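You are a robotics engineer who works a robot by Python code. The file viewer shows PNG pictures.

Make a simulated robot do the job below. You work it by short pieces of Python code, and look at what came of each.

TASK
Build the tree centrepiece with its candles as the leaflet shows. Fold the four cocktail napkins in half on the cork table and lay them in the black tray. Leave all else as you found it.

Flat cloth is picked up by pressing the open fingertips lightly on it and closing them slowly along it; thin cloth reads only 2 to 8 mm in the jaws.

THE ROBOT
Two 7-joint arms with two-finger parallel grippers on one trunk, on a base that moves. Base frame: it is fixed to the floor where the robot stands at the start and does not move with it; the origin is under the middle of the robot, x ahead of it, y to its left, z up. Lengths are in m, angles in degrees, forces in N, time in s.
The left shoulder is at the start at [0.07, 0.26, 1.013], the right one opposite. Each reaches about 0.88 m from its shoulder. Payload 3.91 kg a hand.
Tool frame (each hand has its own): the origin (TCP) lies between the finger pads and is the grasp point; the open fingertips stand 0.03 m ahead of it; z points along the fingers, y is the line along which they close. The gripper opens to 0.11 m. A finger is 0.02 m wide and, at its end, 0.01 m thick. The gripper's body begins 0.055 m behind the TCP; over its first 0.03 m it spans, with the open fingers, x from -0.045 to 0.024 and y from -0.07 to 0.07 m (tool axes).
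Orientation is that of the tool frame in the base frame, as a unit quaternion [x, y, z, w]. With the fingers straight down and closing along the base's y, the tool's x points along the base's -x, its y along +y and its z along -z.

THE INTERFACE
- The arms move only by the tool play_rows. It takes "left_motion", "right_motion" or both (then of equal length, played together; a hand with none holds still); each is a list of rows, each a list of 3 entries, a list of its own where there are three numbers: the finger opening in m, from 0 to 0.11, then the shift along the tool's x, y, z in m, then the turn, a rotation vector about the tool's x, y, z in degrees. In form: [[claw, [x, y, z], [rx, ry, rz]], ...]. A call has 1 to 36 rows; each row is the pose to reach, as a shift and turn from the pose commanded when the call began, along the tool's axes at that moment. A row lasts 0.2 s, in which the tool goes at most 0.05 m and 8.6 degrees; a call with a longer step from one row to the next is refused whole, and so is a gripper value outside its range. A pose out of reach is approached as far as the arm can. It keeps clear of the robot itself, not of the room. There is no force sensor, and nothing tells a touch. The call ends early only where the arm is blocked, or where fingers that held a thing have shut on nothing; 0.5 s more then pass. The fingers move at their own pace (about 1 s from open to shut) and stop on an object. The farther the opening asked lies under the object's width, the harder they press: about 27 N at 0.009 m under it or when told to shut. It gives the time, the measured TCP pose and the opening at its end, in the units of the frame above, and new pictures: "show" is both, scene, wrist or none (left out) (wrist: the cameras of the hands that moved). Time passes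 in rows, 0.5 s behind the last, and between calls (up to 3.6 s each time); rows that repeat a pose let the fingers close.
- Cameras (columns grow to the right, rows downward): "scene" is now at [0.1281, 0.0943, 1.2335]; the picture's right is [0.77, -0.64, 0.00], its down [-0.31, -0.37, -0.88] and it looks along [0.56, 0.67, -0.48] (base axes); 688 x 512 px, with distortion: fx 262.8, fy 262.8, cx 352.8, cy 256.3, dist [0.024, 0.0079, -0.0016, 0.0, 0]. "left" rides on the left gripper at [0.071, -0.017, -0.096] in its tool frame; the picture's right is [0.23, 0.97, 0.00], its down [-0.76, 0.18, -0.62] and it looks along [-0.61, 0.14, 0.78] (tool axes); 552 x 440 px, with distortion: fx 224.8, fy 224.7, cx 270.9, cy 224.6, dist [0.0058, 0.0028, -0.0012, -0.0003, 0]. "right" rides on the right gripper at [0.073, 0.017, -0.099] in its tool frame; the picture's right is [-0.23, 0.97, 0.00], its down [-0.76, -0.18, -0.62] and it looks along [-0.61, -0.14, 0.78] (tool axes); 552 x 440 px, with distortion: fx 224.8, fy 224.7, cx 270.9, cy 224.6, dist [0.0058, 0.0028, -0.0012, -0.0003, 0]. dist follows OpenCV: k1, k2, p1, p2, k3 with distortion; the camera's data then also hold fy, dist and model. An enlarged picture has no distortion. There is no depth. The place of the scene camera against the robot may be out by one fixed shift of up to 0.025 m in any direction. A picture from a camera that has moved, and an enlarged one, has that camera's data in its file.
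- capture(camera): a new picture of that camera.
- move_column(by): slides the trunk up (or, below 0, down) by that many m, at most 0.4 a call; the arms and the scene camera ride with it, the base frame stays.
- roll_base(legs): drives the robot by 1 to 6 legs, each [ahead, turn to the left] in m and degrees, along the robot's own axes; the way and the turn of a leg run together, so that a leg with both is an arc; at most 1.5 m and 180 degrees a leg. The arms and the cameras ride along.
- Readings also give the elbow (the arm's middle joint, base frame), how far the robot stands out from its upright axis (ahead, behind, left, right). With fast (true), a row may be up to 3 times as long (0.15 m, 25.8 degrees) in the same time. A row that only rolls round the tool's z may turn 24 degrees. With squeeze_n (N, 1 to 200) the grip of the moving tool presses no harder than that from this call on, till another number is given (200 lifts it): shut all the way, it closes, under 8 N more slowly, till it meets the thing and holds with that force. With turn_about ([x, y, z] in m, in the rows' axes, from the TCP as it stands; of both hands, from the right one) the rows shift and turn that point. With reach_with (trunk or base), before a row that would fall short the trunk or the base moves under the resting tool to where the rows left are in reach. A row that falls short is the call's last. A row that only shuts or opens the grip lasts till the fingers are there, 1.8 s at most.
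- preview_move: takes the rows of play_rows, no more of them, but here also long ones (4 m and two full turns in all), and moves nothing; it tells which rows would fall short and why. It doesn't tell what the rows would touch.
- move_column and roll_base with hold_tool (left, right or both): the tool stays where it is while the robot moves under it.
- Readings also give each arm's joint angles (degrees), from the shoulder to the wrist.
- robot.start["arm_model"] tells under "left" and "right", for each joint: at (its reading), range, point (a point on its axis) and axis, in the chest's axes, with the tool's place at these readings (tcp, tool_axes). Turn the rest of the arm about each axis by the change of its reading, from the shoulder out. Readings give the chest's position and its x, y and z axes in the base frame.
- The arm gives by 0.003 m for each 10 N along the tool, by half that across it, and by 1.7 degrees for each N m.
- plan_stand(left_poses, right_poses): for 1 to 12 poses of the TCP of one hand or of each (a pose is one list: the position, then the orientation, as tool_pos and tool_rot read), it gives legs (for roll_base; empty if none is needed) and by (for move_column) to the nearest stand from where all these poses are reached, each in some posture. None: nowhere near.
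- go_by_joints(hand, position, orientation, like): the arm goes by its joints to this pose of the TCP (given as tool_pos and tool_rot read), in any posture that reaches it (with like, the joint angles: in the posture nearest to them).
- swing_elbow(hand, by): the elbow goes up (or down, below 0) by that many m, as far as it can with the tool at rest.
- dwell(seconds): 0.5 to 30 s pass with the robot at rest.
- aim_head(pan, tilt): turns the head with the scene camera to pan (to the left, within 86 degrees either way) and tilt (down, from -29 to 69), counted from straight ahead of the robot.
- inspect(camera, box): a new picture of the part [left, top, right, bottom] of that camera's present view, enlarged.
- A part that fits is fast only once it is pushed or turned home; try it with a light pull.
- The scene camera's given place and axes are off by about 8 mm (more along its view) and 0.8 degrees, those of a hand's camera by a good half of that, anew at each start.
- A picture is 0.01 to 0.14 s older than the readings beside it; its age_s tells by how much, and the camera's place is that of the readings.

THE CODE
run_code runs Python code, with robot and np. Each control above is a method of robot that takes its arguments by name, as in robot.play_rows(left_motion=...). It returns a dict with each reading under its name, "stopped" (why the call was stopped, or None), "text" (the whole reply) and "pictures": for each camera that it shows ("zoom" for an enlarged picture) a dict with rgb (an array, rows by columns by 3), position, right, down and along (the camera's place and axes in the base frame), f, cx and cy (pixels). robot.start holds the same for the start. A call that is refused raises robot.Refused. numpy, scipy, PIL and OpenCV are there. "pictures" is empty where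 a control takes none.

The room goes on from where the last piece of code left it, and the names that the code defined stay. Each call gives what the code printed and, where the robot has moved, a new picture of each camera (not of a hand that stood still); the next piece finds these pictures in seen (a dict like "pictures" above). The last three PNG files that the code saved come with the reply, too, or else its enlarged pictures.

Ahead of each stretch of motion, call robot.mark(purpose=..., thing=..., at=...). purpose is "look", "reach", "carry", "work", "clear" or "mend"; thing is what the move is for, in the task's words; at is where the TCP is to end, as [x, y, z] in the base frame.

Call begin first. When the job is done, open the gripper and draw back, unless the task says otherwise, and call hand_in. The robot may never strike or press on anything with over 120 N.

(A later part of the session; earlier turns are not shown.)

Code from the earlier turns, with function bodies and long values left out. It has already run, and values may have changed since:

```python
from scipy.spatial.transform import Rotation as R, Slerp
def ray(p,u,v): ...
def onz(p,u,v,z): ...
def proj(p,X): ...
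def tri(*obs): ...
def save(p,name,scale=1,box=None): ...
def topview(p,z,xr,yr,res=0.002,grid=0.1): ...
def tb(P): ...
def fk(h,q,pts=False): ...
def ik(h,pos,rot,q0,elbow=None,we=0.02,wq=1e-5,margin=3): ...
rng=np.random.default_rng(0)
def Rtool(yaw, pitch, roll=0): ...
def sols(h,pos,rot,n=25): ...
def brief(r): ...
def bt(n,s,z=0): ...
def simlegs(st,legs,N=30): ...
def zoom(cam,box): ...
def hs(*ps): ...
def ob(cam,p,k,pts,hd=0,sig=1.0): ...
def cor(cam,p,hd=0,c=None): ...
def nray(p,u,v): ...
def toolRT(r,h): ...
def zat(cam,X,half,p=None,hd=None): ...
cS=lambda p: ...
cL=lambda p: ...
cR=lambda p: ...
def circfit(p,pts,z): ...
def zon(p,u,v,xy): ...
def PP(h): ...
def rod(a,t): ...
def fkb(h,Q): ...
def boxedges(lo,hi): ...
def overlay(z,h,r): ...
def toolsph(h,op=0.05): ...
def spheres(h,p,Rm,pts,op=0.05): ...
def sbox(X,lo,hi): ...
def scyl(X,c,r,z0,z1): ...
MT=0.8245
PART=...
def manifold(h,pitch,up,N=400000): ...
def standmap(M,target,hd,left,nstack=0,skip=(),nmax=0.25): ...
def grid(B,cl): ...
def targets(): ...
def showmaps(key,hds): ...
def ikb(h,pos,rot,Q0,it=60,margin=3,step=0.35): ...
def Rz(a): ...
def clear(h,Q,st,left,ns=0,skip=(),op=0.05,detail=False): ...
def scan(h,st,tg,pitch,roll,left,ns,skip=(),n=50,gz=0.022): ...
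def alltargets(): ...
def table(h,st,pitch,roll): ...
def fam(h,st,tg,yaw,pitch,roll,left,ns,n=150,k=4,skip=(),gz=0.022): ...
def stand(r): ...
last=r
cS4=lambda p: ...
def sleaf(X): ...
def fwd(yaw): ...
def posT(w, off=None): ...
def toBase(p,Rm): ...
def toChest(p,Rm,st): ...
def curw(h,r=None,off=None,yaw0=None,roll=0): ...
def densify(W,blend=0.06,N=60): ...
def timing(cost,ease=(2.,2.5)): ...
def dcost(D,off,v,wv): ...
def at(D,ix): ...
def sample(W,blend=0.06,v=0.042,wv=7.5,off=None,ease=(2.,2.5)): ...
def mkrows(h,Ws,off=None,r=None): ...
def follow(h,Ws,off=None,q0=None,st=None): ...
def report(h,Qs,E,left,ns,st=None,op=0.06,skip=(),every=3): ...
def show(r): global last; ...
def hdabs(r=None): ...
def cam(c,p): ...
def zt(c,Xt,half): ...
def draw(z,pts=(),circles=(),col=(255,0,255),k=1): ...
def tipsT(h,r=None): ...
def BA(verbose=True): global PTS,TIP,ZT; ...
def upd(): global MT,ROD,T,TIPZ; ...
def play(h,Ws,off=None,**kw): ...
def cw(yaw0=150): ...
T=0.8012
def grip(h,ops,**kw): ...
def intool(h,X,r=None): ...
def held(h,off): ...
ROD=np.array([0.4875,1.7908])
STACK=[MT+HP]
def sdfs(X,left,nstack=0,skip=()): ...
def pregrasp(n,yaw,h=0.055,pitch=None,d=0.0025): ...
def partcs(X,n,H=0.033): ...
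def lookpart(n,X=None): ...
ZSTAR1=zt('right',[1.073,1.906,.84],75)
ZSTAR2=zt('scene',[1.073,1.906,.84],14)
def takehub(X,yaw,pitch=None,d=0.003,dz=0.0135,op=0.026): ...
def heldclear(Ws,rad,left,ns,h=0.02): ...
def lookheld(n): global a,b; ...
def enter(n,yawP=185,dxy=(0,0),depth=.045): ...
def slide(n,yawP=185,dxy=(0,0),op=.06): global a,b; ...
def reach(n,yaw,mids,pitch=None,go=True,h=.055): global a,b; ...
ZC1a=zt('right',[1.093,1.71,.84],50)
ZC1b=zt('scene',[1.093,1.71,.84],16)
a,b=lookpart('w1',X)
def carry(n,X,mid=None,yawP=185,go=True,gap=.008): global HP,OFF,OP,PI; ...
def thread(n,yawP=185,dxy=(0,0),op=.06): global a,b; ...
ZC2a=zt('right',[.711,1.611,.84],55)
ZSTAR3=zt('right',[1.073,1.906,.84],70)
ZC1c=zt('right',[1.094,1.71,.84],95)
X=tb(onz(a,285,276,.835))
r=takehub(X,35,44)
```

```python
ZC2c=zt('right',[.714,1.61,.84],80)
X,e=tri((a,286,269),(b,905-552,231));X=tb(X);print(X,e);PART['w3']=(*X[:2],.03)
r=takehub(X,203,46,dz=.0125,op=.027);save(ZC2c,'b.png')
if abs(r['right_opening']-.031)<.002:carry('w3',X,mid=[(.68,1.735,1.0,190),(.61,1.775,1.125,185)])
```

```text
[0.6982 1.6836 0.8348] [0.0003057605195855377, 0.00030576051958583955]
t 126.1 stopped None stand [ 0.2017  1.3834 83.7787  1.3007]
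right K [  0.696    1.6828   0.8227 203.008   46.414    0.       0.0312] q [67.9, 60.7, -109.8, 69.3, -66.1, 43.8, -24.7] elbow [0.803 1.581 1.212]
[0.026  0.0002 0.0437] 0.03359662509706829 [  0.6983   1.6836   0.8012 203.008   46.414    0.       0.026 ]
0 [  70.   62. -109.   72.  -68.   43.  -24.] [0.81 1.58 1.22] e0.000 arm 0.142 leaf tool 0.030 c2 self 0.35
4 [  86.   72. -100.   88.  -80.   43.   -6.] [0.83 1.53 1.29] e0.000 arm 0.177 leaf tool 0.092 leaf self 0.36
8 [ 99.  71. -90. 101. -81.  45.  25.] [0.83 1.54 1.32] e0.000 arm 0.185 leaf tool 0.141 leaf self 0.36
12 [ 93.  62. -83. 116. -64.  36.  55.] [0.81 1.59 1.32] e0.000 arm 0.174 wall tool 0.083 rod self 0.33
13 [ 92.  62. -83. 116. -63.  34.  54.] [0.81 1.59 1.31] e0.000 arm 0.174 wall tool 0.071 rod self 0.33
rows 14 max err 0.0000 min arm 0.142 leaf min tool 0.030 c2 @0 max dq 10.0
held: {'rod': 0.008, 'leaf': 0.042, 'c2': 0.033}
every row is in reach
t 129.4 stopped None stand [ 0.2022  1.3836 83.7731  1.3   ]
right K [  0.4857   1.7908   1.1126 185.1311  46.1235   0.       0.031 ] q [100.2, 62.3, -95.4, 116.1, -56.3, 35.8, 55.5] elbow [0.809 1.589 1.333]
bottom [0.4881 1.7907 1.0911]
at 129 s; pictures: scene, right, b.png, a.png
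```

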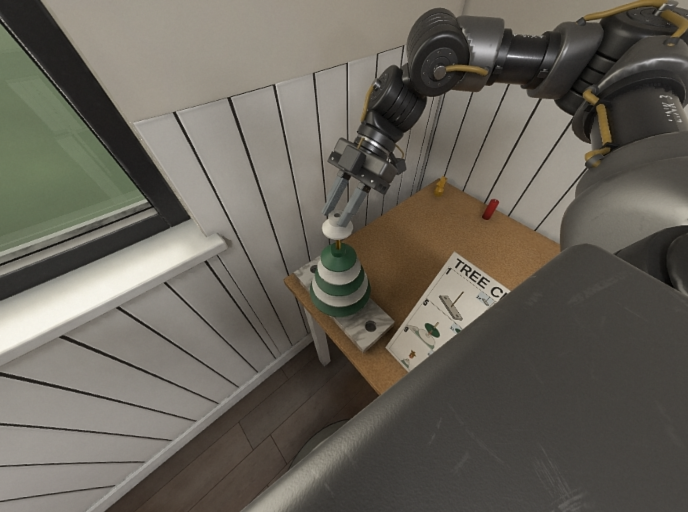

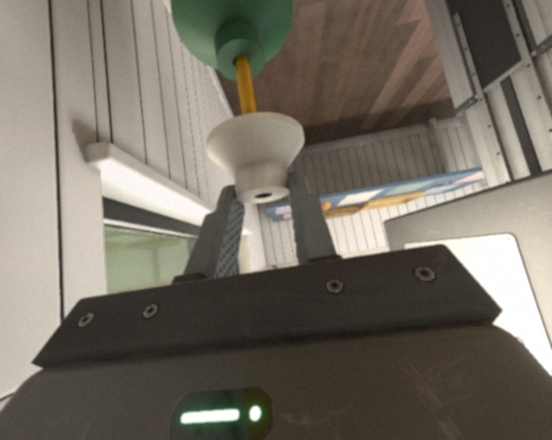

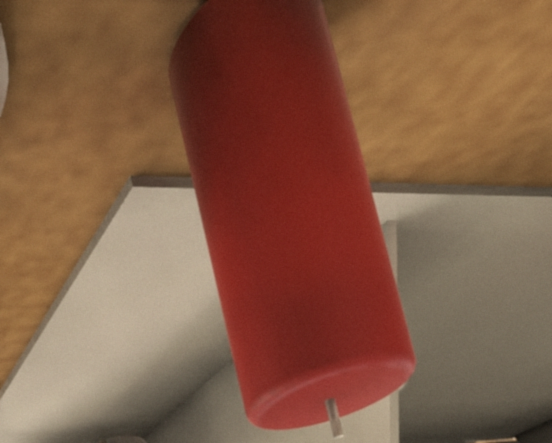

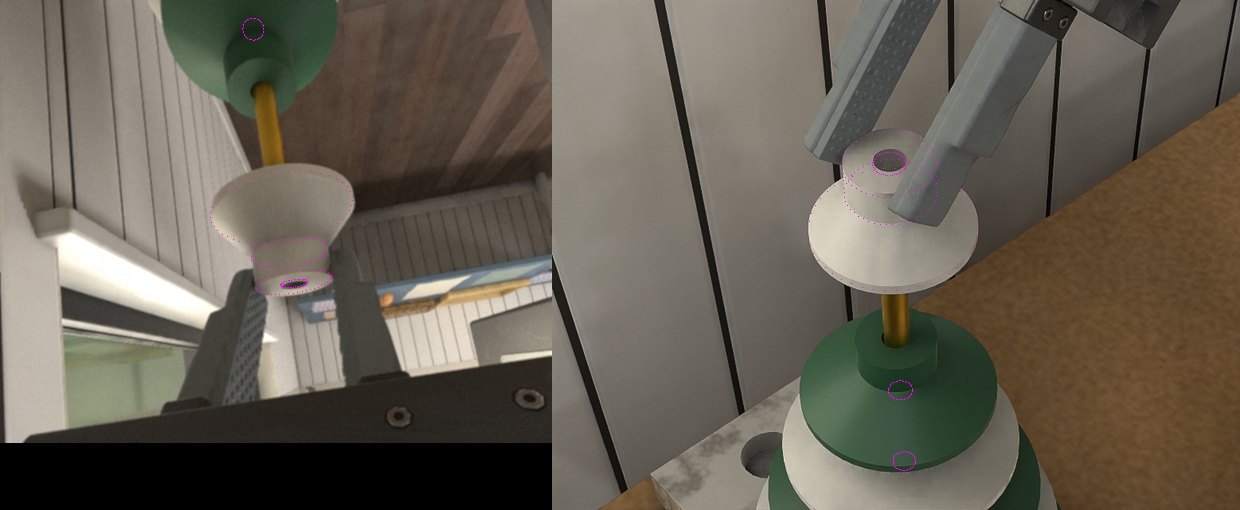

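```python
thread('w3')
SP={}
for n,o in dict(topF=[(ZSTAR1,215,402),(ZSTAR3,297,394),(ZSTAR2,407,117)],topB=[(ZSTAR1,251,404),(ZSTAR3,334,393),(ZSTAR2,368,96)],nearF=[(ZSTAR3,389,236),(ZSTAR2,306,254)],nearB=[(ZSTAR3,429,240),(ZSTAR2,266,231)],farF=[(ZSTAR1,42,322),(ZSTAR3,195,349),(ZSTAR2,452,144)],lowNF=[(ZSTAR1,284,141),(ZSTAR3,307,103),(ZSTAR2,297,353)],lowFF=[(ZSTAR1,94,158),(ZSTAR3,196,197)]).items():
    X,e=tri(*o);SP[n]=tb(X);print(n,SP[n],np.round(e,4))
d=SP['farF']-SP['nearF'];print(np.degrees(np.arctan2(d[1],d[0])));d=SP['lowFF']-SP['lowNF'];print(np.degrees(np.arctan2(d[1],d[0])))
print('c2',[np.round(v,4) for v in (tb(tri((ZC2a,301,368),(ZC2c,330,402))[0]),tri((ZC2a,301,368),(ZC2c,330,402))[1])])
print('c1',[np.round(v,4) for v in (tb(tri((ZC1a,289,378),(ZC1b,425,114),(ZC1c,831-552,411))[0]),)])
ZH=zt('scene',tb(PTS['hR']),14);save(draw(ZH,[],[(tb(PTS['hR']),.015),(tb(PTS['hR'])-[0,0,.014],.015)]),'b.png')
```

```text
6 [ 94.  62. -99. 115. -52.  30.  50.] [0.81 1.59 1.31] e0.000 arm 0.140 rod tool 0.031 rod self 0.33
rows 7 max err 0.0000 min arm 0.140 rod min tool 0.031 rod @6 max dq 2.0
t 131.6 stopped None stand [ 0.2016  1.3836 83.7787  1.3002]
right K [  0.4853   1.791    1.0537 185.064   46.4714   0.       0.06  ] q [94.3, 61.7, -99.6, 114.9, -51.7, 30.3, 50.4] elbow [0.807 1.595 1.311]
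stack top 1.0652060990583803
topF [1.0719 1.9008 0.8812] [0.0003 0.0004 0.0001]
topB [1.0714 1.9115 0.8813] [0.0001 0.0002 0.    ]
nearF [1.0425 1.8992 0.8592] [0.0001 0.0001]
nearB [1.042  1.9102 0.8595] [0.0002 0.0002]
farF [1.1015 1.9027 0.8595] [0.0002 0.0002 0.0001]
lowNF [1.0539 1.8996 0.825 ] [0.0002 0.0004 0.0001]
lowFF [1.0902 1.9019 0.8251] [0.0002 0.0002]
3.3391074202872466
3.575730482533536
c2 [array([0.7152, 1.6093, 0.8762]), array([0.0003, 0.0003])]
c1 [array([1.0957, 1.711 , 0.8759])]
at 132 s; pictures: scene, right, a.png, b.png
```

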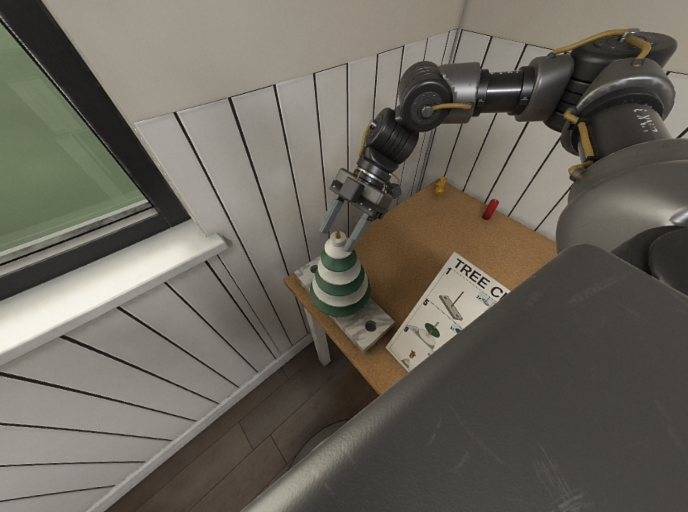

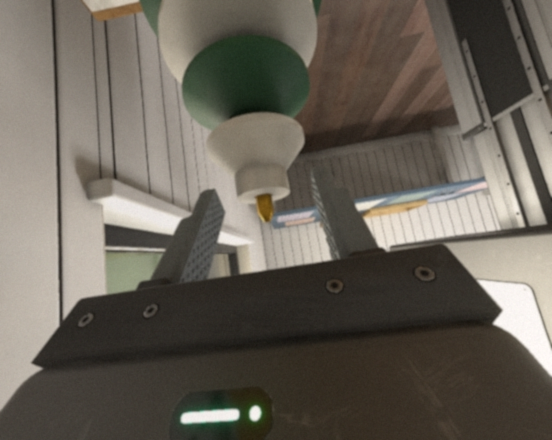

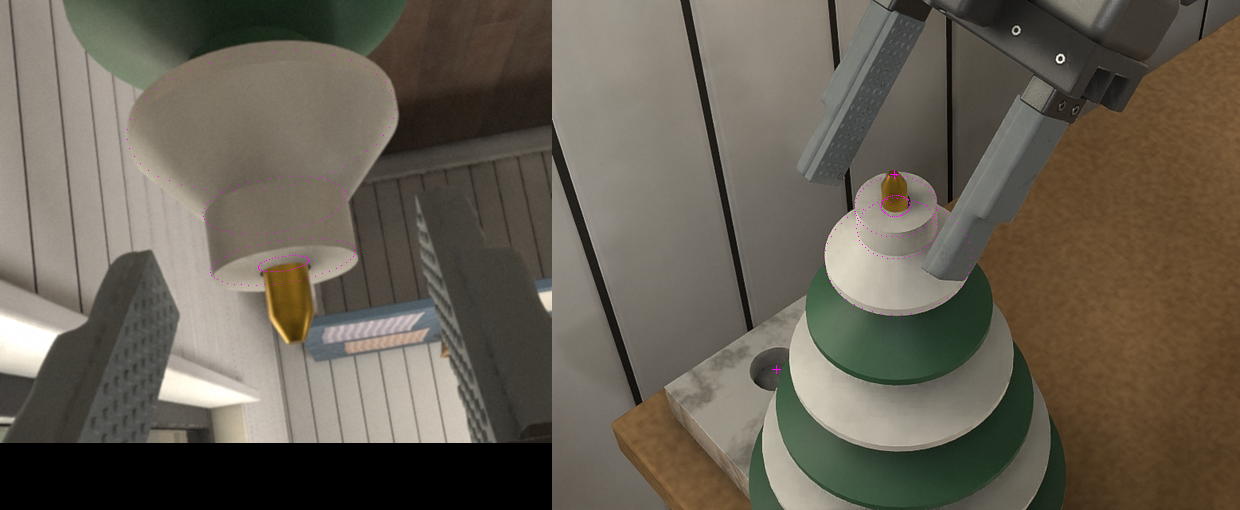

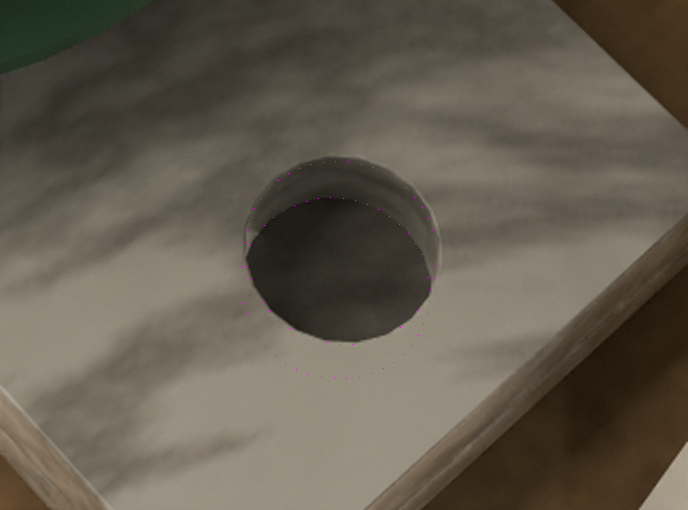

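```python
PART['star']=(1.0717,1.906,.031);PART['c1']=(1.0955,1.711,.0135);PART['c2']=(.7152,1.6093,.0135)
HR=tb(onz(ZH,343,249,MT));print(HR);HL=tb(PTS['hL'])
st0=stand(last)
def adv(d,zc):return np.array([st0[0]+d*np.cos(np.radians(st0[2])),st0[1]+d*np.sin(np.radians(st0[2])),st0[2],zc])
def best(st,K,yaw,pitch,left,ns,n=40,roll=0,op=.05,famneg=True):
    p,Rm=toChest(*posT([*K,yaw,pitch,roll]),st);Q0=np.array([75,65,-90,80,-30,20,60.])+rng.normal(size=(n,7))*[30,20,35,25,35,30,60]
    Q,e=ikb('right',p,Rm,Q0,it=40,margin=4,step=.5);a_,t,ds=clear('right',Q,st,left,ns,op=op)
    ok=(e<1e-3)&(ds>.01)&(Q[:,3]>15)&(Q[:,2]<0);sc=np.where(ok,np.minimum(a_,3*t),-1);return sc.max(),Q[sc.argmax()]
f4=lambda v:'   .' if v<-.9 else '%4d'%(v*1000)
ds_=[-.2,-.15,-.1,-.05,0,.05,.1,.15]
print('      d      ',' '.join('%4d'%(d*100) for d in ds_))
for zc in (1.2,1.3,1.4):
  for pi in (35,45,55,65):
    print(zc,pi,'pick ',' '.join(f4(best(adv(d,zc),[1.077,1.906,.842],3.4,pi,['c1','c2'],7)[0]) for d in ds_),
     '| y91 ',' '.join(f4(best(adv(d,zc),[.4875,1.796,1.125],91,pi,['c1','c2'],7)[0]) for d in ds_),
     '| y271',' '.join(f4(best(adv(d,zc),[.4875,1.786,1.125],271,pi,['c1','c2'],7)[0]) for d in ds_))
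```

```text
[0.4891 1.6729 0.8285]
      d        -20  -15  -10   -5    0    5   10   15
1.2 35 pick     .    .    .    .    7   53   61   67 | y91   160  156    .    .    .    .    .    . | y271    .    .    .    .    .    .    .   16
1.2 45 pick     .    .    .    .    2   61   72   75 | y91   160  156    .    .    .    .    .    . | y271    .    .    .    .    .    .   42   42
1.2 55 pick     .    .    .    .    .   35   76   78 | y91   160  156  151    .    .    .    .    . | y271    .    .    .    .    .   72   72   72
1.2 65 pick     .    .    .    .    .   24   66   73 | y91   160  156  151    .    .    .    .    . | y271    .    .    .  106  106  106  106  106
1.3 35 pick     .    .    .    .    .   63   81   81 | y91   187  187    .    .    .    .    .    . | y271    .    .    .    .    .    .   16   16
1.3 45 pick     .    .    .    .    .   58   79   79 | y91   193  193    .    .    .    .    .    . | y271    .    .    .    .    .   42   42   42
1.3 55 pick     .    .    .    .    .    .   78   78 | y91   198  198    .    .    .    .    .    . | y271    .    .    .    .   72   72   72   72
1.3 65 pick     .    .    .    .    .    .    .   76 | y91   203  203  203    .    .    .    .    . | y271    .    .  106  106  106  106  106    .
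1.4 35 pick     .    .    .    .    .    .    .   81 | y91   187  187  187    .    .    .    .    . | y271    .    .    .    .    .   13   13    7
1.4 45 pick     .    .    .    .    .    .    .   79 | y91   193  193  193    .    .    .    .    . | y271    .    .    .    .   42   42   41   34
1.4 55 pick     .    .    .    .    .    .    .   78 | y91   198  198  198    .    .    .    .    . | y271    .    .    .   72   72   72   71   63
1.4 65 pick     .    .    .    .    .    .    .    . | y91   203  203  203    .    .    .    .    . | y271    .    .  106  106  106  106  103   85
at 132 s; pictures: none, as the robot has not moved
```

```python
ys=np.arange(-45,300,22.5)
print('              ',' '.join('%4d'%y for y in ys))
for d,zc in ((0,1.3),(.1,1.3),(-.12,1.3)):
  for pi in (50,65,80):
    for n,xy,z,left in (('c1',PART['c1'][:2],T+.05,['c2']),('c2',PART['c2'][:2],T+.05,['c1']),('hR',HR[:2],.813+.05,[]),('hL',HL[:2],.813+.05,[])):
        print('%5.2f'%d,pi,n,'  ',' '.join(f4(best(adv(d,zc),np.array([*xy,z])+fwd(y)*.005,y,pi,left,8,n=20,op=.045)[0]) for y in ys))
```

```text
-45  -22    0   22   45   67   90  112  135  157  180  202  225  247  270  292
 0.00 50 c1       .   92  149  160  132   90    .    .    .    .    .    .    .    .    .    .
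 0.00 50 c2      24    . -113  -94  -59  -14   28   74  115  143  152  147  135  116   93   64
 0.00 50 hR     -38  -28   19    .    .    .    .  -38  -46  -62   -8  -25  -37 -111 -147 -118
 0.00 50 hL       .    .   23  -24  -35 -109 -147 -118  -37  -27   21   18  -23    .    .    .
 0.00 65 c1       .    .  120  114   97   71    .    .    .    .    .    .    .    .    .    .
 0.00 65 c2      -1  -30  -55  -49  -34   -9   20   51   76   94  100   95   85   70   49   25
 0.00 65 hR     -25  -19    7   14  -21    .    .    .  -29  -52    8  -17  -26  -43  -60  -60
 0.00 65 hL      -3   17   10  -15  -24  -64  -60  -60  -23  -17    8   16   11  -18  -67  -62
 0.00 80 c1       .    .    .    .    .    .    .    .    .    .    .    .    .    .    .    .
 0.00 80 c2       5    0   -2    0    4   12   21   30   38   43   45   43   38   31   23   13
 0.00 80 hR     -17   -7    2   -7    .    .    .   12    8   -7    7   -1  -12  -21  -47  -48
 0.00 80 hL       8   -5    9    9   14    0  -47  -48  -10   11    8   -5    8   38   18   17
 0.10 50 c1     110  160  168  160  132   90   41    .    .    .    .    .    .    .    .    .
 0.10 50 c2       .    . -114    .  -51  -30   28   74  115  143  152  147  135  116   93   64
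 0.10 50 hR     -38  -28    .    .    .    .    .    .    .  -62   -8  -25  -37 -111 -147 -118
 0.10 50 hL     -46   12   23  -24  -53 -109 -147 -118  -37  -27   21   18  -23  -74 -128 -118
 0.10 65 c1      97  114  120  114   97   71   41    .    .    .    .    .    .    .    .    .
 0.10 65 c2      -1  -30  -58    .  -34   -9   20   51   76   94  100   95   85   70   49   25
 0.10 65 hR     -25    .    .    .    .    .    .    .    .    .    .  -17  -26  -44  -66  -60
 0.10 65 hL      -3   17   10  -15  -24  -28  -60  -60  -23  -17    8   16   11  -18  -67  -62
 0.10 80 c1      58    .   65   63   58   50   41   32    .    .    .    .    .    .    .    .
 0.10 80 c2       6    0   -2    .    4   12   21   30   38   43   45   43   38   31   23   13
 0.10 80 hR       .    .    .    .    .    .    .    .    .    .    .    .    .    .    .    .
 0.10 80 hL       8   -5    9    9   19    0  -47  -48  -10   11    8   -5    8   35   18   17
-0.12 50 c1       .    .    .    .   84    .    .    .    .    .    .    .    .    .    .    .
-0.12 50 c2      23  -31 -114  -94  -51  -14   28   74  115  143  146  131  101   84   77   50
-0.12 50 hR     -38  -28   19    .  -20  -11   11  -23  -45  -62   -8  -25  -37 -111 -147 -118
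-0.12 50 hL       .    .   20  -24  -35 -109 -147 -118  -37  -27   21    .    .    .    .    .
-0.12 65 c1       .    .    .    .    .    .    .    .    .    .    .    .    .    .    .    .
-0.12 65 c2      -1  -30  -55  -49  -34   -9   20   51   76   94  100   95   85   70   49   25
-0.12 65 hR     -25  -19    7   14  -43    .   49   45  -29  -52    8  -17  -26  -36  -60  -60
-0.12 65 hL       .  -26   10  -15  -24  -28  -60  -60  -23  -17    0    .    .    .    .    .
-0.12 80 c1       .    .    .    .    .    .    .    .    .    .    .    .    .    .    .    .
-0.12 80 c2       5    0   -2    0    4   12   21   30   38   43   45   43   38   31   23   13
-0.12 80 hR     -10    9    6   -7    6    .   37   39    8   -7    7    8   10    0  -47  -48
-0.12 80 hL     -23  -32   -5   -2  -10   -4  -47  -48  -10   -4   -5  -10    .  -34  -61  -59
at 132 s; pictures: none, as the robot has not moved
```

```python
stB=adv(.105,1.30);PS=56
cst=np.array([*PART['star'][:2],0.838]);kS=cst+fwd(3.4)*.004
gS=[*kS,3.4,PS,0,.045];hS=[*(kS+[0,0,.075]),3.4,PS,0,.045]
sh=np.array([*(fwd(st0[2])*.105),0,0,0,0])
c0=cw();c0[6]=.06;back=c0.copy();back[:3]+=-fwd(185)*.075+[0,0,.03]
Ws1=sample([c0,back,[.85,1.78,1.04,95,PS,0,.05],np.array(hS)-sh+[0,0,.03,0,0,0,0]],blend=.08);Qs,E=follow('right',Ws1);report('right',Qs,E,['star','c1','c2'],7,every=4)
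Ws2=sample([np.array(hS)+[0,0,.03,0,0,0,0],gS]);Qs,E=follow('right',Ws2,q0=Qs[-1],st=stB);report('right',Qs,E,['c1','c2'],7,st=stB,op=.045,every=0);qg=Qs[-1]
p,Rm=posT(gS);OFFS=Rm.T@(np.array([*PART['star'][:2],T])-p)
Ws3=sample([[*PART['star'][:2],T,3.4,PS,0,0],[*PART['star'][:2],T+.08,3.4,PS,0,0],[.85,1.85,1.04,90,PS,0,0],[.56,1.80,1.12,190,PS,0,0],[*ROD,1.12,271,PS,0,0],[*ROD,1.065,271,PS,0,0]],blend=[0,.05,.08,.08,.02,0],off=OFFS)
Qs,E=follow('right',Ws3,OFFS,q0=qg,st=stB);report('right',Qs,E,['c1','c2'],7,st=stB,op=.02,every=3)
```

```text
0 [  96.   63. -100.  113.  -54.   33.   48.] [0.81 1.59 1.31] e0.000 arm 0.156 rod tool 0.043 rod self 0.34
4 [ 100.   78. -100.  108.  -59.   32.   49.] [0.84 1.49 1.31] e0.000 arm 0.183 leaf tool 0.125 leaf self 0.36
8 [ 100.   89. -100.  109.  -56.   19.   65.] [0.85 1.42 1.3 ] e0.000 arm 0.179 leaf tool 0.130 leaf self 0.36
12 [ 100.   94. -100.  106.  -55.    5.   81.] [0.85 1.39 1.3 ] e0.000 arm 0.177 leaf tool 0.165 leaf self 0.36
16 [  98.   93. -103.  101.  -52.   -9.  102.] [0.85 1.4  1.29] e0.000 arm 0.178 leaf tool 0.183 leaf self 0.36
20 [  94.   85. -107.   90.  -51.  -21.  126.] [0.85 1.44 1.3 ] e0.000 arm 0.179 leaf tool 0.180 c1 self 0.36
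24 [  89.   72. -108.   68.  -55.  -23.  150.] [0.83 1.53 1.29] e0.000 arm 0.178 leaf tool 0.132 c1 self 0.36
27 [  84.   61. -108.   45.  -58.  -17.  156.] [0.81 1.59 1.27] e0.000 arm 0.168 leaf tool 0.104 star self 0.35
rows 28 max err 0.0000 min arm 0.156 rod min tool 0.043 rod @0 max dq 9.0
4 [  67.   50. -109.   23.  -45.   -6.  156.] [0.77 1.74 1.19] e0.000 arm 0.076 wall tool 0.060 wall self 0.33
rows 5 max err 0.0000 min arm 0.076 wall min tool 0.060 wall @0 max dq 6.0
0 [  70.   53. -108.   30.  -47.   -9.  157.] [0.79 1.73 1.21] e0.000 arm 0.077 wall tool 0.060 wall self 0.34
3 [  87.   72. -109.   67.  -54.  -23.  151.] [0.84 1.64 1.28] e0.000 arm 0.112 wall tool 0.074 wall self 0.36
6 [  94.   84. -107.   90.  -53.  -25.  134.] [0.86 1.56 1.3 ] e0.000 arm 0.165 wall tool 0.100 wall self 0.36
9 [  99.   93. -103.  103.  -56.  -18.  116.] [0.86 1.5  1.29] e0.000 arm 0.175 leaf tool 0.132 wall self 0.36
12 [103.  98. -97. 111. -63.  -6. 101.] [0.85 1.47 1.29] e0.000 arm 0.173 leaf tool 0.169 wall self 0.35
15 [105.  99. -93. 116. -68.   6.  87.] [0.85 1.46 1.29] e0.000 arm 0.172 leaf tool 0.170 wall self 0.35
18 [106.  96. -90. 120. -72.  18.  75.] [0.86 1.48 1.3 ] e0.000 arm 0.173 leaf tool 0.161 wall self 0.35
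21 [108.  90. -89. 124. -75.  28.  65.] [0.86 1.52 1.31] e0.000 arm 0.176 leaf tool 0.157 wall self 0.36
24 [109.  81. -87. 128. -76.  37.  58.] [0.85 1.57 1.33] e0.000 arm 0.181 wall tool 0.157 rod self 0.33
27 [109.  71. -87. 129. -77.  44.  47.] [0.84 1.64 1.35] e0.000 arm 0.146 wall tool 0.133 rod self 0.30
30 [110.  60. -90. 126. -82.  49.  29.] [0.81 1.7  1.37] e0.000 arm 0.111 wall tool 0.120 rod self 0.30
33 [ 116.   49. -101.  124.  -82.   53.   10.] [0.77 1.75 1.41] e0.000 arm 0.086 wall tool 0.104 wall self 0.28
36 [ 120.   37. -107.  123.  -82.   54.   -7.] [0.71 1.79 1.45] e0.000 arm 0.075 wall tool 0.084 wall self 0.24
39 [ 113.   33. -110.  124.  -79.   46.  -10.] [0.69 1.82 1.42] e0.000 arm 0.075 wall tool 0.057 rod self 0.23
rows 40 max err 0.0000 min arm 0.075 wall min tool 0.057 rod @39 max dq 15.0
at 132 s; pictures: none, as the robot has not moved
```

```python
for d,zc in ((-.13,1.3),(-.13,1.22),(-.16,1.22),(-.1,1.22)):
    st=adv(d,zc);print('d',d,'zc',zc,'star',f4(best(st,[.4875,1.796,1.13],91,50,[],7)[0]),f4(best(st,[.4875,1.796,1.10],91,50,[],7)[0]))
    for pi in (35,42,50):
        print(' ',pi,'c1',' '.join(f4(best(st,np.array([*PART['c1'][:2],T+.058])+fwd(y)*.005,y,pi,['c2'],8,n=20,op=.045)[0]) for y in (15,30,45,60)),
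          '| hL',' '.join(f4(best(st,np.array([*HL[:2],.813+.058])+fwd(y)*.005,y,pi,[],8,n=20,op=.045)[0]) for y in (165,172,180,187,195,202)))
    for pi in (50,58,65,72):
        print(' ',pi,'c2',' '.join(f4(best(st,np.array([*PART['c2'][:2],T+.058])+fwd(y)*.005,y,pi,[],8,n=20,op=.045)[0]) for y in (120,140,160)),
          '| hR',' '.join(f4(best(st,np.array([*HR[:2],.813+.058])+fwd(y)*.005,y,pi,[],8,n=30,op=.045)[0]) for y in (15,30,45,60,75,90,100,110)))
```

```text
d -0.13 zc 1.3 star  200  174
  35 c1   74  114  110    . | hL    4    .    .    .    .    .
  42 c1   58  111  111    . | hL   -2   16    .    .    .    .
  50 c1    .    .    .    . | hL   -4   10   21    .    .    .
  50 c2   87  121  143 | hR   45    .  -25   -4   69   23    3  -13
  58 c2   72  100  118 | hR   25   51   91   92   76   38   45   25
  65 c2   60   81   95 | hR   12   24   56   80  -43   58   69   55
  72 c2   48   62   71 | hR    6    0   22   51  -52   64   68   69
d -0.13 zc 1.22 star  166  166
  35 c1   81   88   89   79 | hL    4   20   20    .    .    .
  42 c1   84   94   92   83 | hL   -2   16   31   28    .    .
  50 c1   67   85   90   80 | hL   -4   10   21   31    .    .
  50 c2   87  121  107 | hR   45   83    .  -12  -17  -36   15    0
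  58 c2   72  100  118 | hR   25   51    .  102   76    .   45   39
  65 c2   60   81   95 | hR   12   24   56   92   80    .   69   57
  72 c2   48   62   71 | hR    6    0   22   63    .    .   74   69
d -0.16 zc 1.22 star  169  169
  35 c1   61   85   81   68 | hL    4    5    .    .    .    .
  42 c1   50   84   83   68 | hL   -2   16    .    .    .    .
  50 c1    .   60   69    . | hL   -4   10   19    .    .    .
  50 c2   87  103  112 | hR   45   83  109  110   69   23   15    0
  58 c2   72  100  117 | hR   25   51   91    .  -49   38   45   39
  65 c2   60   81   95 | hR   12    .   56   93    .   58   69   57
  72 c2   48   62   71 | hR    6    0   22    .    .   78   77   69
d -0.1 zc 1.22 star    .    .
  35 c1   94   97   94   87 | hL    4   23   31   31    .    .
  42 c1   97   97   97   91 | hL   -2   16   31   49   28    .
  50 c1   96  100   98   92 | hL   -4   10   21   31   34   -4
  50 c2   87  120  100 | hR   45    .    .    .    .    .    .    .
  58 c2   72  100  106 | hR   25   51   88    .    .    .    .   39
  65 c2   60   81   95 | hR   12   24   56   85    .    .   69   57
  72 c2   48   62   71 | hR    6    0   22   63   65    .   68   69
at 132 s; pictures: none, as the robot has not moved
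```

```python
PS=50;stB=adv(.10,1.30);sh=np.array([*(fwd(st0[2])*.10),0,0,0,0])
gS=[*kS,3.4,PS,0,.045];hS=np.array([*(kS+[0,0,.075]),3.4,PS,0,.045])
c0=cw();c0[6]=.06;back=c0.copy();back[:3]+=-fwd(185)*.075+[0,0,.03]
Ws1=sample([c0,back,[.85,1.78,1.03,95,PS,0,.05],hS-sh],blend=.08);Qs,E=follow('right',Ws1);report('right',Qs,E,['star','c1','c2'],7,every=0)
Q2,E2=follow('right',sample([hS,gS]),q0=Qs[-1],st=stB);report('right',Q2,E2,['c1','c2'],7,st=stB,op=.045,every=0)
t=robot.preview_move(right_motion=mkrows('right',Ws1))['text'];print(t)
if 'every row' in t:
    robot.mark(purpose='reach',thing='star of the tree',at=toBase(*posT(gS))[0].tolist())
    r=play('right',Ws1)
    if not r['stopped']:
        r=robot.roll_base(legs=[[0.10,0]]);show(r);print(tb(r['left_tool_pos']))
        a=zt('right',[*PART['star'][:2],.84],80);save(draw(a,list(SP.values())+tipsT('right'),[([*PART['star'][:2],T],.016)]),'a.png',1.5)
```

```text
27 [  80.   60. -111.   47.  -52.  -23.  162.] [0.8  1.6  1.25] e0.000 arm 0.159 leaf tool 0.074 star self 0.35
rows 28 max err 0.0000 min arm 0.156 rod min tool 0.043 rod @0 max dq 10.0
3 [  68.   51. -111.   32.  -43.  -15.  162.] [0.78 1.73 1.19] e0.000 arm 0.079 wall tool 0.060 wall self 0.34
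rows 4 max err 0.0000 min arm 0.079 wall min tool 0.060 wall @1 max dq 5.0
right hand would fall short: row 28 (row 28: the arm is stretched; short by 0.006 m and 263.0 degrees; another posture of the arm reaches the last pose; with reach_with the robot looks for a place from which the rows are in reach)
at 132 s; pictures: scene
```

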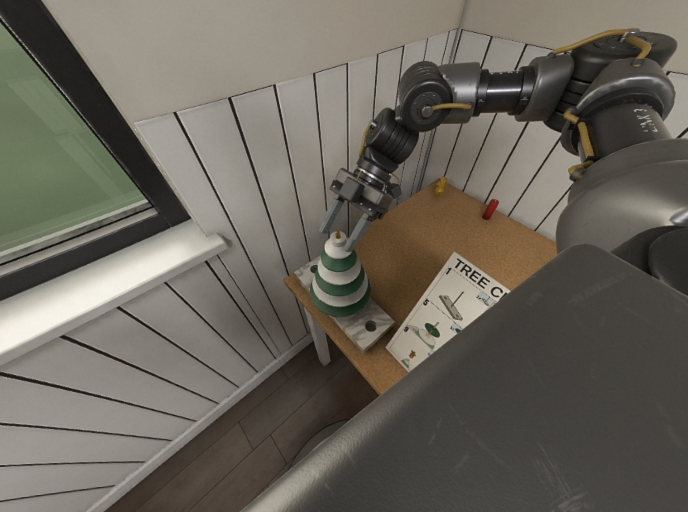

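```python
def mkrows(h,Ws,off=None,r=None):
    p0,R0_=toolRT(r or last,h);rows=[];prev=np.zeros(3)
    for w in Ws:
        p,Rm=toBase(*posT(w,off));rv=np.degrees(R.from_matrix(R0_.T@Rm).as_rotvec());nn=np.linalg.norm(rv)
        if nn>1:
            alt=rv*(nn-360)/nn
            if np.linalg.norm(alt-prev)<np.linalg.norm(rv-prev):rv=alt
        prev=rv;rows.append([float(np.clip(w[6],0,.11)),(R0_.T@(p-p0)).tolist(),rv.tolist()])
    return rows
t=robot.preview_move(right_motion=mkrows('right',Ws1))['text'];print(t)
if 'every row' in t:
    robot.mark(purpose='reach',thing='star of the tree',at=toBase(*posT(gS))[0].tolist())
    r=play('right',Ws1)
    if not r['stopped']:
        r=robot.roll_base(legs=[[0.10,0]]);show(r);print(tb(r['left_tool_pos']))
        a=zt('right',[*PART['star'][:2],.84],80);save(draw(a,list(SP.values())+tipsT('right'),[([*PART['star'][:2],T],.016)]),'a.png',1.5)
```

```text
every row is in reach
t 137.6 stopped None stand [ 0.2018  1.3835 83.7787  1.3007]
right K [ 1.0647  1.8056  0.9132  3.0872 49.7316  0.      0.045 ] q [78.9, 59.9, -108.9, 47.3, -52.3, -23.8, 161.1] elbow [0.801 1.599 1.249]
t 139.4 stopped None stand [ 0.2125  1.4811 83.7731  1.3007]
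right K [ 1.076   1.9034  0.9146  3.2314 49.7187  0.      0.045 ] q [78.9, 60.1, -108.9, 47.5, -52.3, -23.9, 161.0] elbow [0.812 1.697 1.25 ]
[-0.244   1.9388  1.2274]
at 139 s; pictures: scene, right, left, a.png
```

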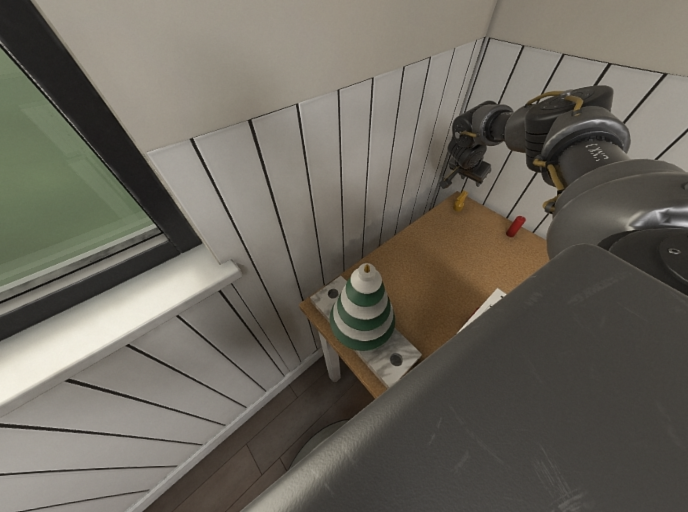

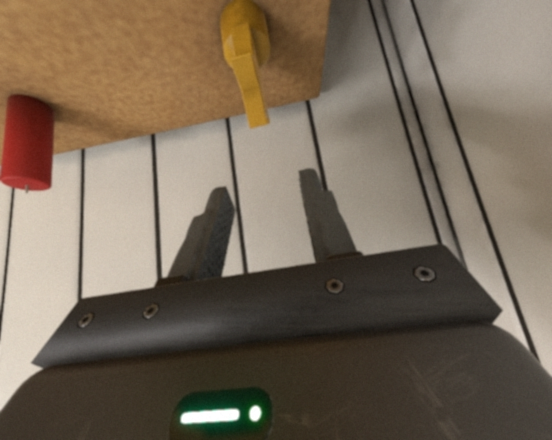

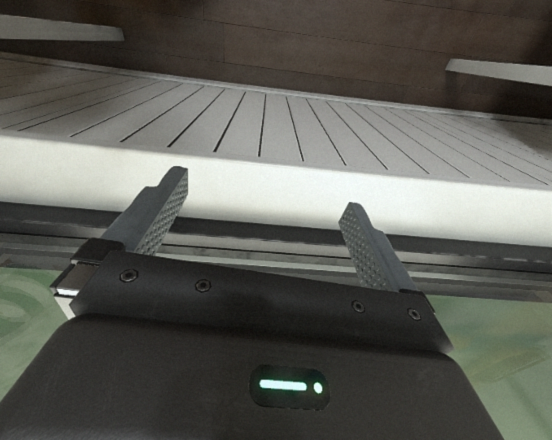

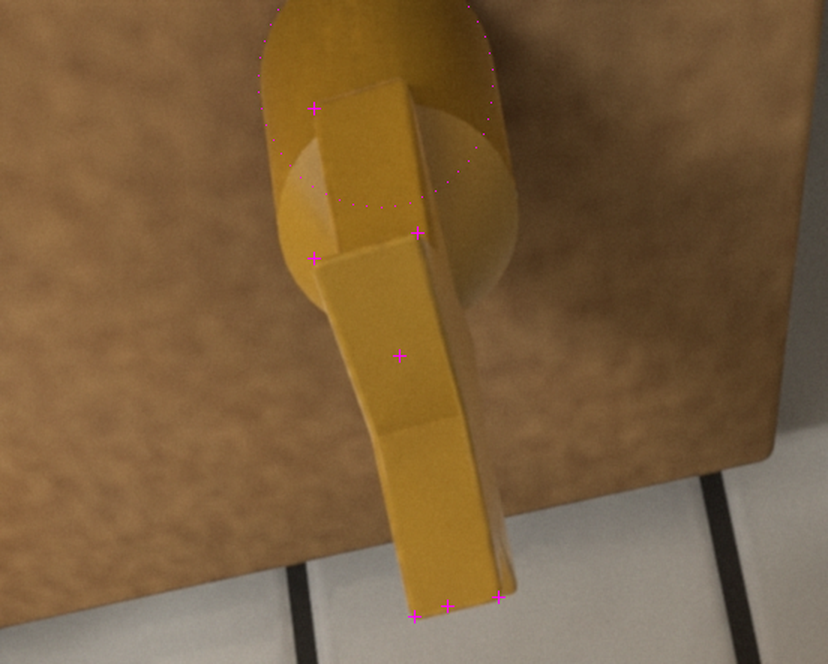

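```python
Ws=list(sample([cw(0),[*gS[:6],.035]],v=.028));w=Ws[-1];Ws+=[w,[*w[:6],.018],[*w[:6],.006]]
t=robot.preview_move(right_motion=mkrows('right',Ws))['text'];print(t)
if 'every row' in t:
    r=play('right',Ws)
    a=zt('right',[*PART['star'][:2],.84],90);b=zt('scene',[*PART['star'][:2],.84],16);cs=[([*PART['star'][:2],T],.016)]
    save(hs(draw(a,list(SP.values()),cs),draw(b,list(SP.values()),cs)),'a.png')
```

```text
every row is in reach
t 142.7 stopped None stand [ 0.2124  1.4827 83.7731  1.2998]
right K [ 1.0757  1.907   0.8374  3.2006 49.845   0.      0.012 ] q [64.1, 51.9, -98.1, 30.3, -43.5, -20.9, 153.3] elbow [0.781 1.722 1.183]
at 143 s; pictures: scene, right, a.png
```

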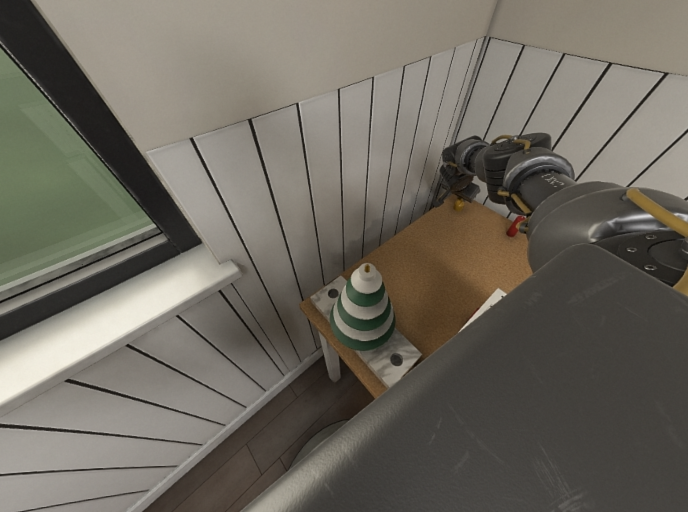

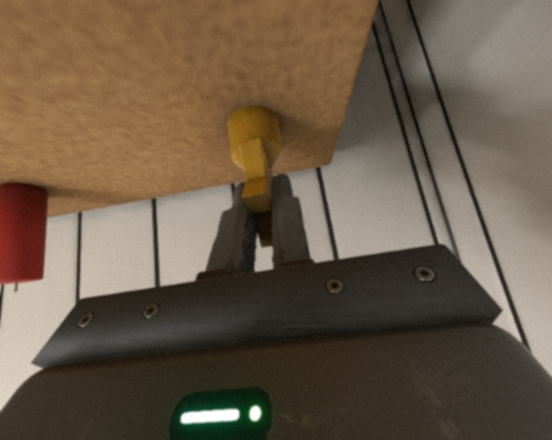

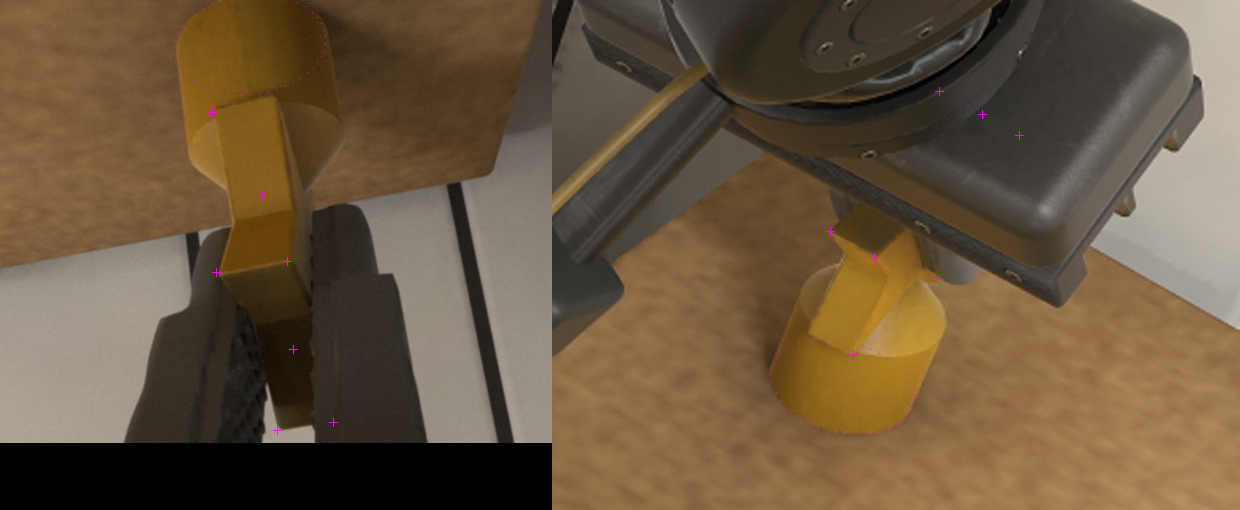

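```python
OFF=intool('right',bt(*PART['star'][:2],T));OFF[1]=0.0;OP=.006
c0=curw('right',off=OFF,yaw0=0);c0[6]=OP;PI=c0[4];print(OFF,c0)
Ws1=sample([c0,[*c0[:2],T+.08,*c0[3:]],[.97,1.90,.98,25,PI,0,OP]],blend=.05,off=OFF);Qs1,E=follow('right',Ws1,OFF);report('right',Qs1,E,['c1','c2'],7,op=.02,every=0)
stn=stand(last)
for back in (.235,.26):
    st=stn.copy();st[:2]-=fwd(stn[2])[:2]*back;w1_=Ws1[-1].copy();w1_[:2]-=fwd(stn[2])[:2]*back
    Ws2=sample([w1_,[.70,1.76,1.125,60,PI,0,OP],[*ROD,TIPZ+.035,91,PI,0,OP],[*ROD,1.065,91,PI,0,OP]],blend=[0,.1,.02,0],off=OFF);Qs,E=follow('right',Ws2,OFF,q0=Qs1[-1],st=st);report('right',Qs,E,['c1','c2'],7,st=st,op=.02,every=3)
```

```text
[0.0358 0.     0.0549] [ 1.0717  1.9067  0.8012  3.2006 49.845   0.      0.006 ]
6 [ 87.  78. -93.  91. -68. -38. 156.] [0.85 1.59 1.29] e0.000 arm 0.132 wall tool 0.079 wall self 0.36
rows 7 max err 0.0000 min arm 0.078 wall min tool 0.059 wall @0 max dq 14.0
0 [ 88.  78. -93.  94. -71. -39. 157.] [0.83 1.36 1.29] e0.000 arm 0.168 leaf tool 0.133 leaf self 0.36
3 [101.  73. -97. 107. -82. -35. 164.] [0.82 1.39 1.32] e0.000 arm 0.164 leaf tool 0.086 leaf self 0.36
6 [ 118.   63. -110.  117.  -82.  -26.  169.] [0.79 1.43 1.38] e0.000 arm 0.200 leaf tool 0.114 leaf self 0.35
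9 [ 118.   53. -107.  123.  -78.  -22.  169.] [0.76 1.48 1.41] e0.000 arm 0.218 leaf tool 0.144 rod self 0.34
12 [ 114.   42. -104.  125.  -71.  -23.  164.] [0.71 1.54 1.42] e0.000 arm 0.215 rod tool 0.098 rod self 0.30
14 [ 108.   42. -106.  125.  -68.  -29.  163.] [0.71 1.55 1.39] e0.000 arm 0.177 rod tool 0.055 rod self 0.31
rows 15 max err 0.0000 min arm 0.160 leaf min tool 0.055 rod @14 max dq 9.0
0 [ 88.  78. -93.  93. -71. -39. 157.] [0.82 1.34 1.29] e0.000 arm 0.166 leaf tool 0.130 leaf self 0.36
3 [ 97.  72. -93. 105. -82. -36. 162.] [0.81 1.37 1.32] e0.000 arm 0.163 leaf tool 0.084 leaf self 0.36
6 [ 114.   62. -105.  111.  -82.  -27.  165.] [0.79 1.42 1.38] e0.000 arm 0.199 leaf tool 0.112 leaf self 0.35
9 [ 114.   52. -102.  117.  -79.  -23.  164.] [0.75 1.47 1.4 ] e0.000 arm 0.215 leaf tool 0.146 rod self 0.34
12 [ 110.   42. -100.  119.  -72.  -23.  158.] [0.71 1.52 1.4 ] e0.000 arm 0.216 rod tool 0.098 rod self 0.32
14 [ 105.   42. -102.  119.  -68.  -29.  157.] [0.71 1.53 1.37] e0.000 arm 0.177 rod tool 0.055 rod self 0.33
rows 15 max err 0.0000 min arm 0.159 leaf min tool 0.055 rod @14 max dq 9.0
at 143 s; pictures: none, as the robot has not moved
```

```python
Ws1=sample([c0,[*c0[:2],T+.08,12,*c0[4:]],[.97,1.91,.97,48,PI,0,OP]],blend=.05,off=OFF);Qs1,E=follow('right',Ws1,OFF);report('right',Qs1,E,['c1','c2'],7,op=.02,every=0)
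robot.mark(purpose='carry',thing='star of the tree',at=toBase(*posT([*ROD,STACK[-1],91,PI,0],OFF))[0].tolist())
r=play('right',Ws1,OFF)
assert not r['stopped'] and r['right_opening']>.009
r=robot.roll_base(legs=[[-0.24,0]]);show(r)
c1_=curw('right',off=OFF,yaw0=50);c1_[6]=OP
Ws2=sample([c1_,[.72,1.77,1.12,82,PI,0,OP],[*ROD,TIPZ+.035,91,PI,0,OP],[*ROD,TIPZ+.008,91,PI,0,OP]],blend=[0,.1,.02,0],off=OFF);Qs,E=follow('right',Ws2,OFF);report('right',Qs,E,['c1','c2'],7,op=.02,every=3)
heldclear(at(Ws2,np.linspace(0,len(Ws2)-1,100)),.03,['c1','c2'],7)
t=robot.preview_move(right_motion=mkrows('right',Ws2,OFF))['text'];print(t)
def lookstar():
    global a,b
    B_=held('right',OFF);cs=[(B_,.016),(B_+[0,0,.022],.016),([*ROD,STACK[-1]],.016),([*ROD,STACK[-1]],.0049)];print('bottom',B_)
    a=zt('right',B_+[0,0,.005],90);b=zt('scene',B_+[0,0,.02],32);save(hs(draw(a,[[*ROD,TIPZ]],cs),draw(b,[[*ROD,TIPZ]],cs)),'a.png')
if 'every row' in t and E.max()<.002:
    r=play('right',Ws2,OFF);lookstar()
```

```text
8 [ 86.  85. -97.  93. -47. -27. 125.] [0.86 1.54 1.29] e0.000 arm 0.164 wall tool 0.087 wall self 0.36
rows 9 max err 0.0000 min arm 0.081 wall min tool 0.061 wall @0 max dq 12.0
t 145.0 stopped None stand [ 0.2126  1.4828 83.7731  1.3011]
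right K [ 0.9728  1.9125  1.0069 48.1028 49.6612  0.      0.0118] q [84.2, 85.7, -95.6, 92.8, -46.2, -26.6, 124.6] elbow [0.858 1.542 1.292]
t 147.4 stopped None stand [ 0.1868  1.2464 83.7731  1.3011]
right K [ 0.9476  1.6756  1.006  48.172  50.0338  0.      0.0118] q [84.3, 85.5, -95.5, 92.4, -46.8, -26.5, 124.6] elbow [0.831 1.305 1.292]
0 [ 85.  85. -95.  94. -49. -27. 124.] [0.83 1.31 1.29] e0.000 arm 0.180 leaf tool 0.162 leaf self 0.36
3 [ 92.  82. -89. 105. -61. -25. 126.] [0.83 1.33 1.3 ] e0.000 arm 0.184 leaf tool 0.117 leaf self 0.36
6 [ 99.  74. -85. 111. -71. -20. 129.] [0.82 1.38 1.32] e0.000 arm 0.188 leaf tool 0.118 leaf self 0.36
9 [102.  62. -84. 118. -78. -20. 142.] [0.79 1.45 1.35] e0.000 arm 0.196 leaf tool 0.133 leaf self 0.35
12 [104.  46. -87. 124. -82. -23. 160.] [0.73 1.53 1.37] e0.000 arm 0.209 leaf tool 0.106 rod self 0.31
14 [101.  43. -89. 124. -81. -27. 162.] [0.72 1.55 1.36] e0.000 arm 0.199 rod tool 0.080 rod self 0.30
rows 15 max err 0.0000 min arm 0.180 leaf min tool 0.080 rod @14 max dq 6.0
held: {'rod': 0.008, 'st_w3': 0.047}
every row is in reach
t 150.8 stopped None stand [ 0.1872  1.245  83.7676  1.3011]
right K [ 0.4874  1.7944  1.1278 90.9425 49.7756  0.      0.0118] q [110.3, 42.0, -102.8, 124.2, -71.0, -25.7, 163.0] elbow [0.713 1.545 1.399]
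bottom [0.4873 1.7904 1.0916]
at 151 s; pictures: scene, right, left, a.png
```

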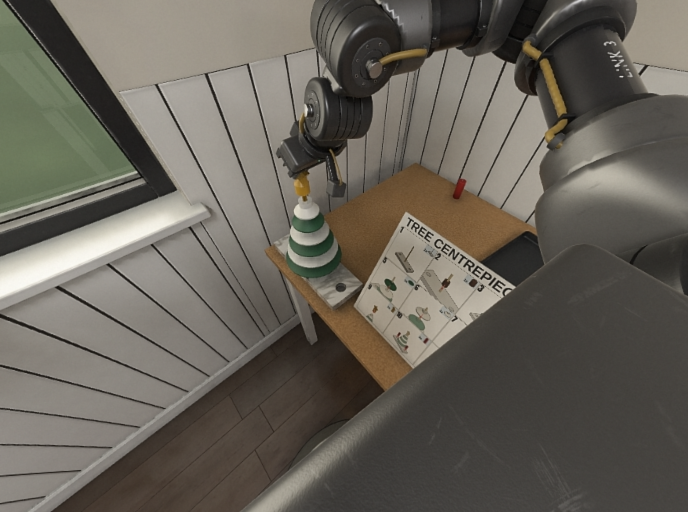

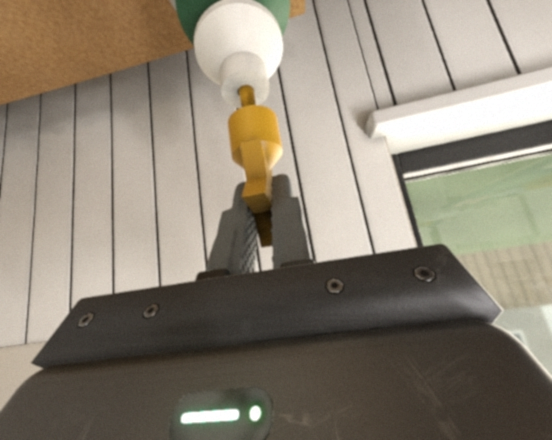

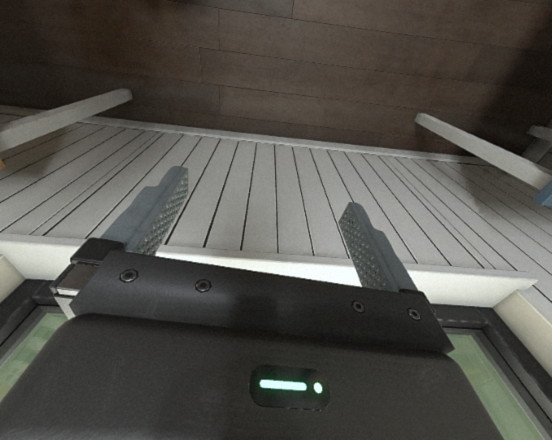

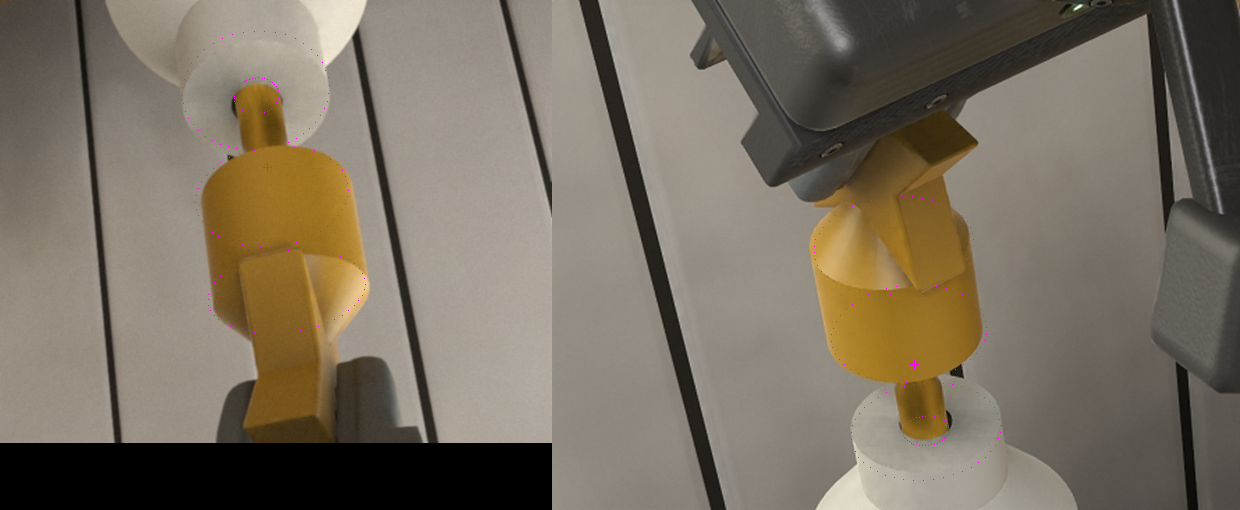

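```python
xy=ROD+[-.0003,0.0003]
r=play('right',[[*xy,z,91,PI,0,OP] for z in (1.086,1.080,1.074,1.069,1.0662,1.0655)],OFF);lookstar()
```

```text
t 152.3 stopped None stand [ 0.1863  1.2448 83.7676  1.3011]
right K [ 0.4872  1.7949  1.1032 90.8854 49.6533  0.      0.0118] q [107.0, 41.7, -103.7, 124.1, -69.9, -29.7, 162.2] elbow [0.713 1.551 1.382]
bottom [0.4875 1.791  1.067 ]
at 152 s; pictures: scene, right, a.png
```

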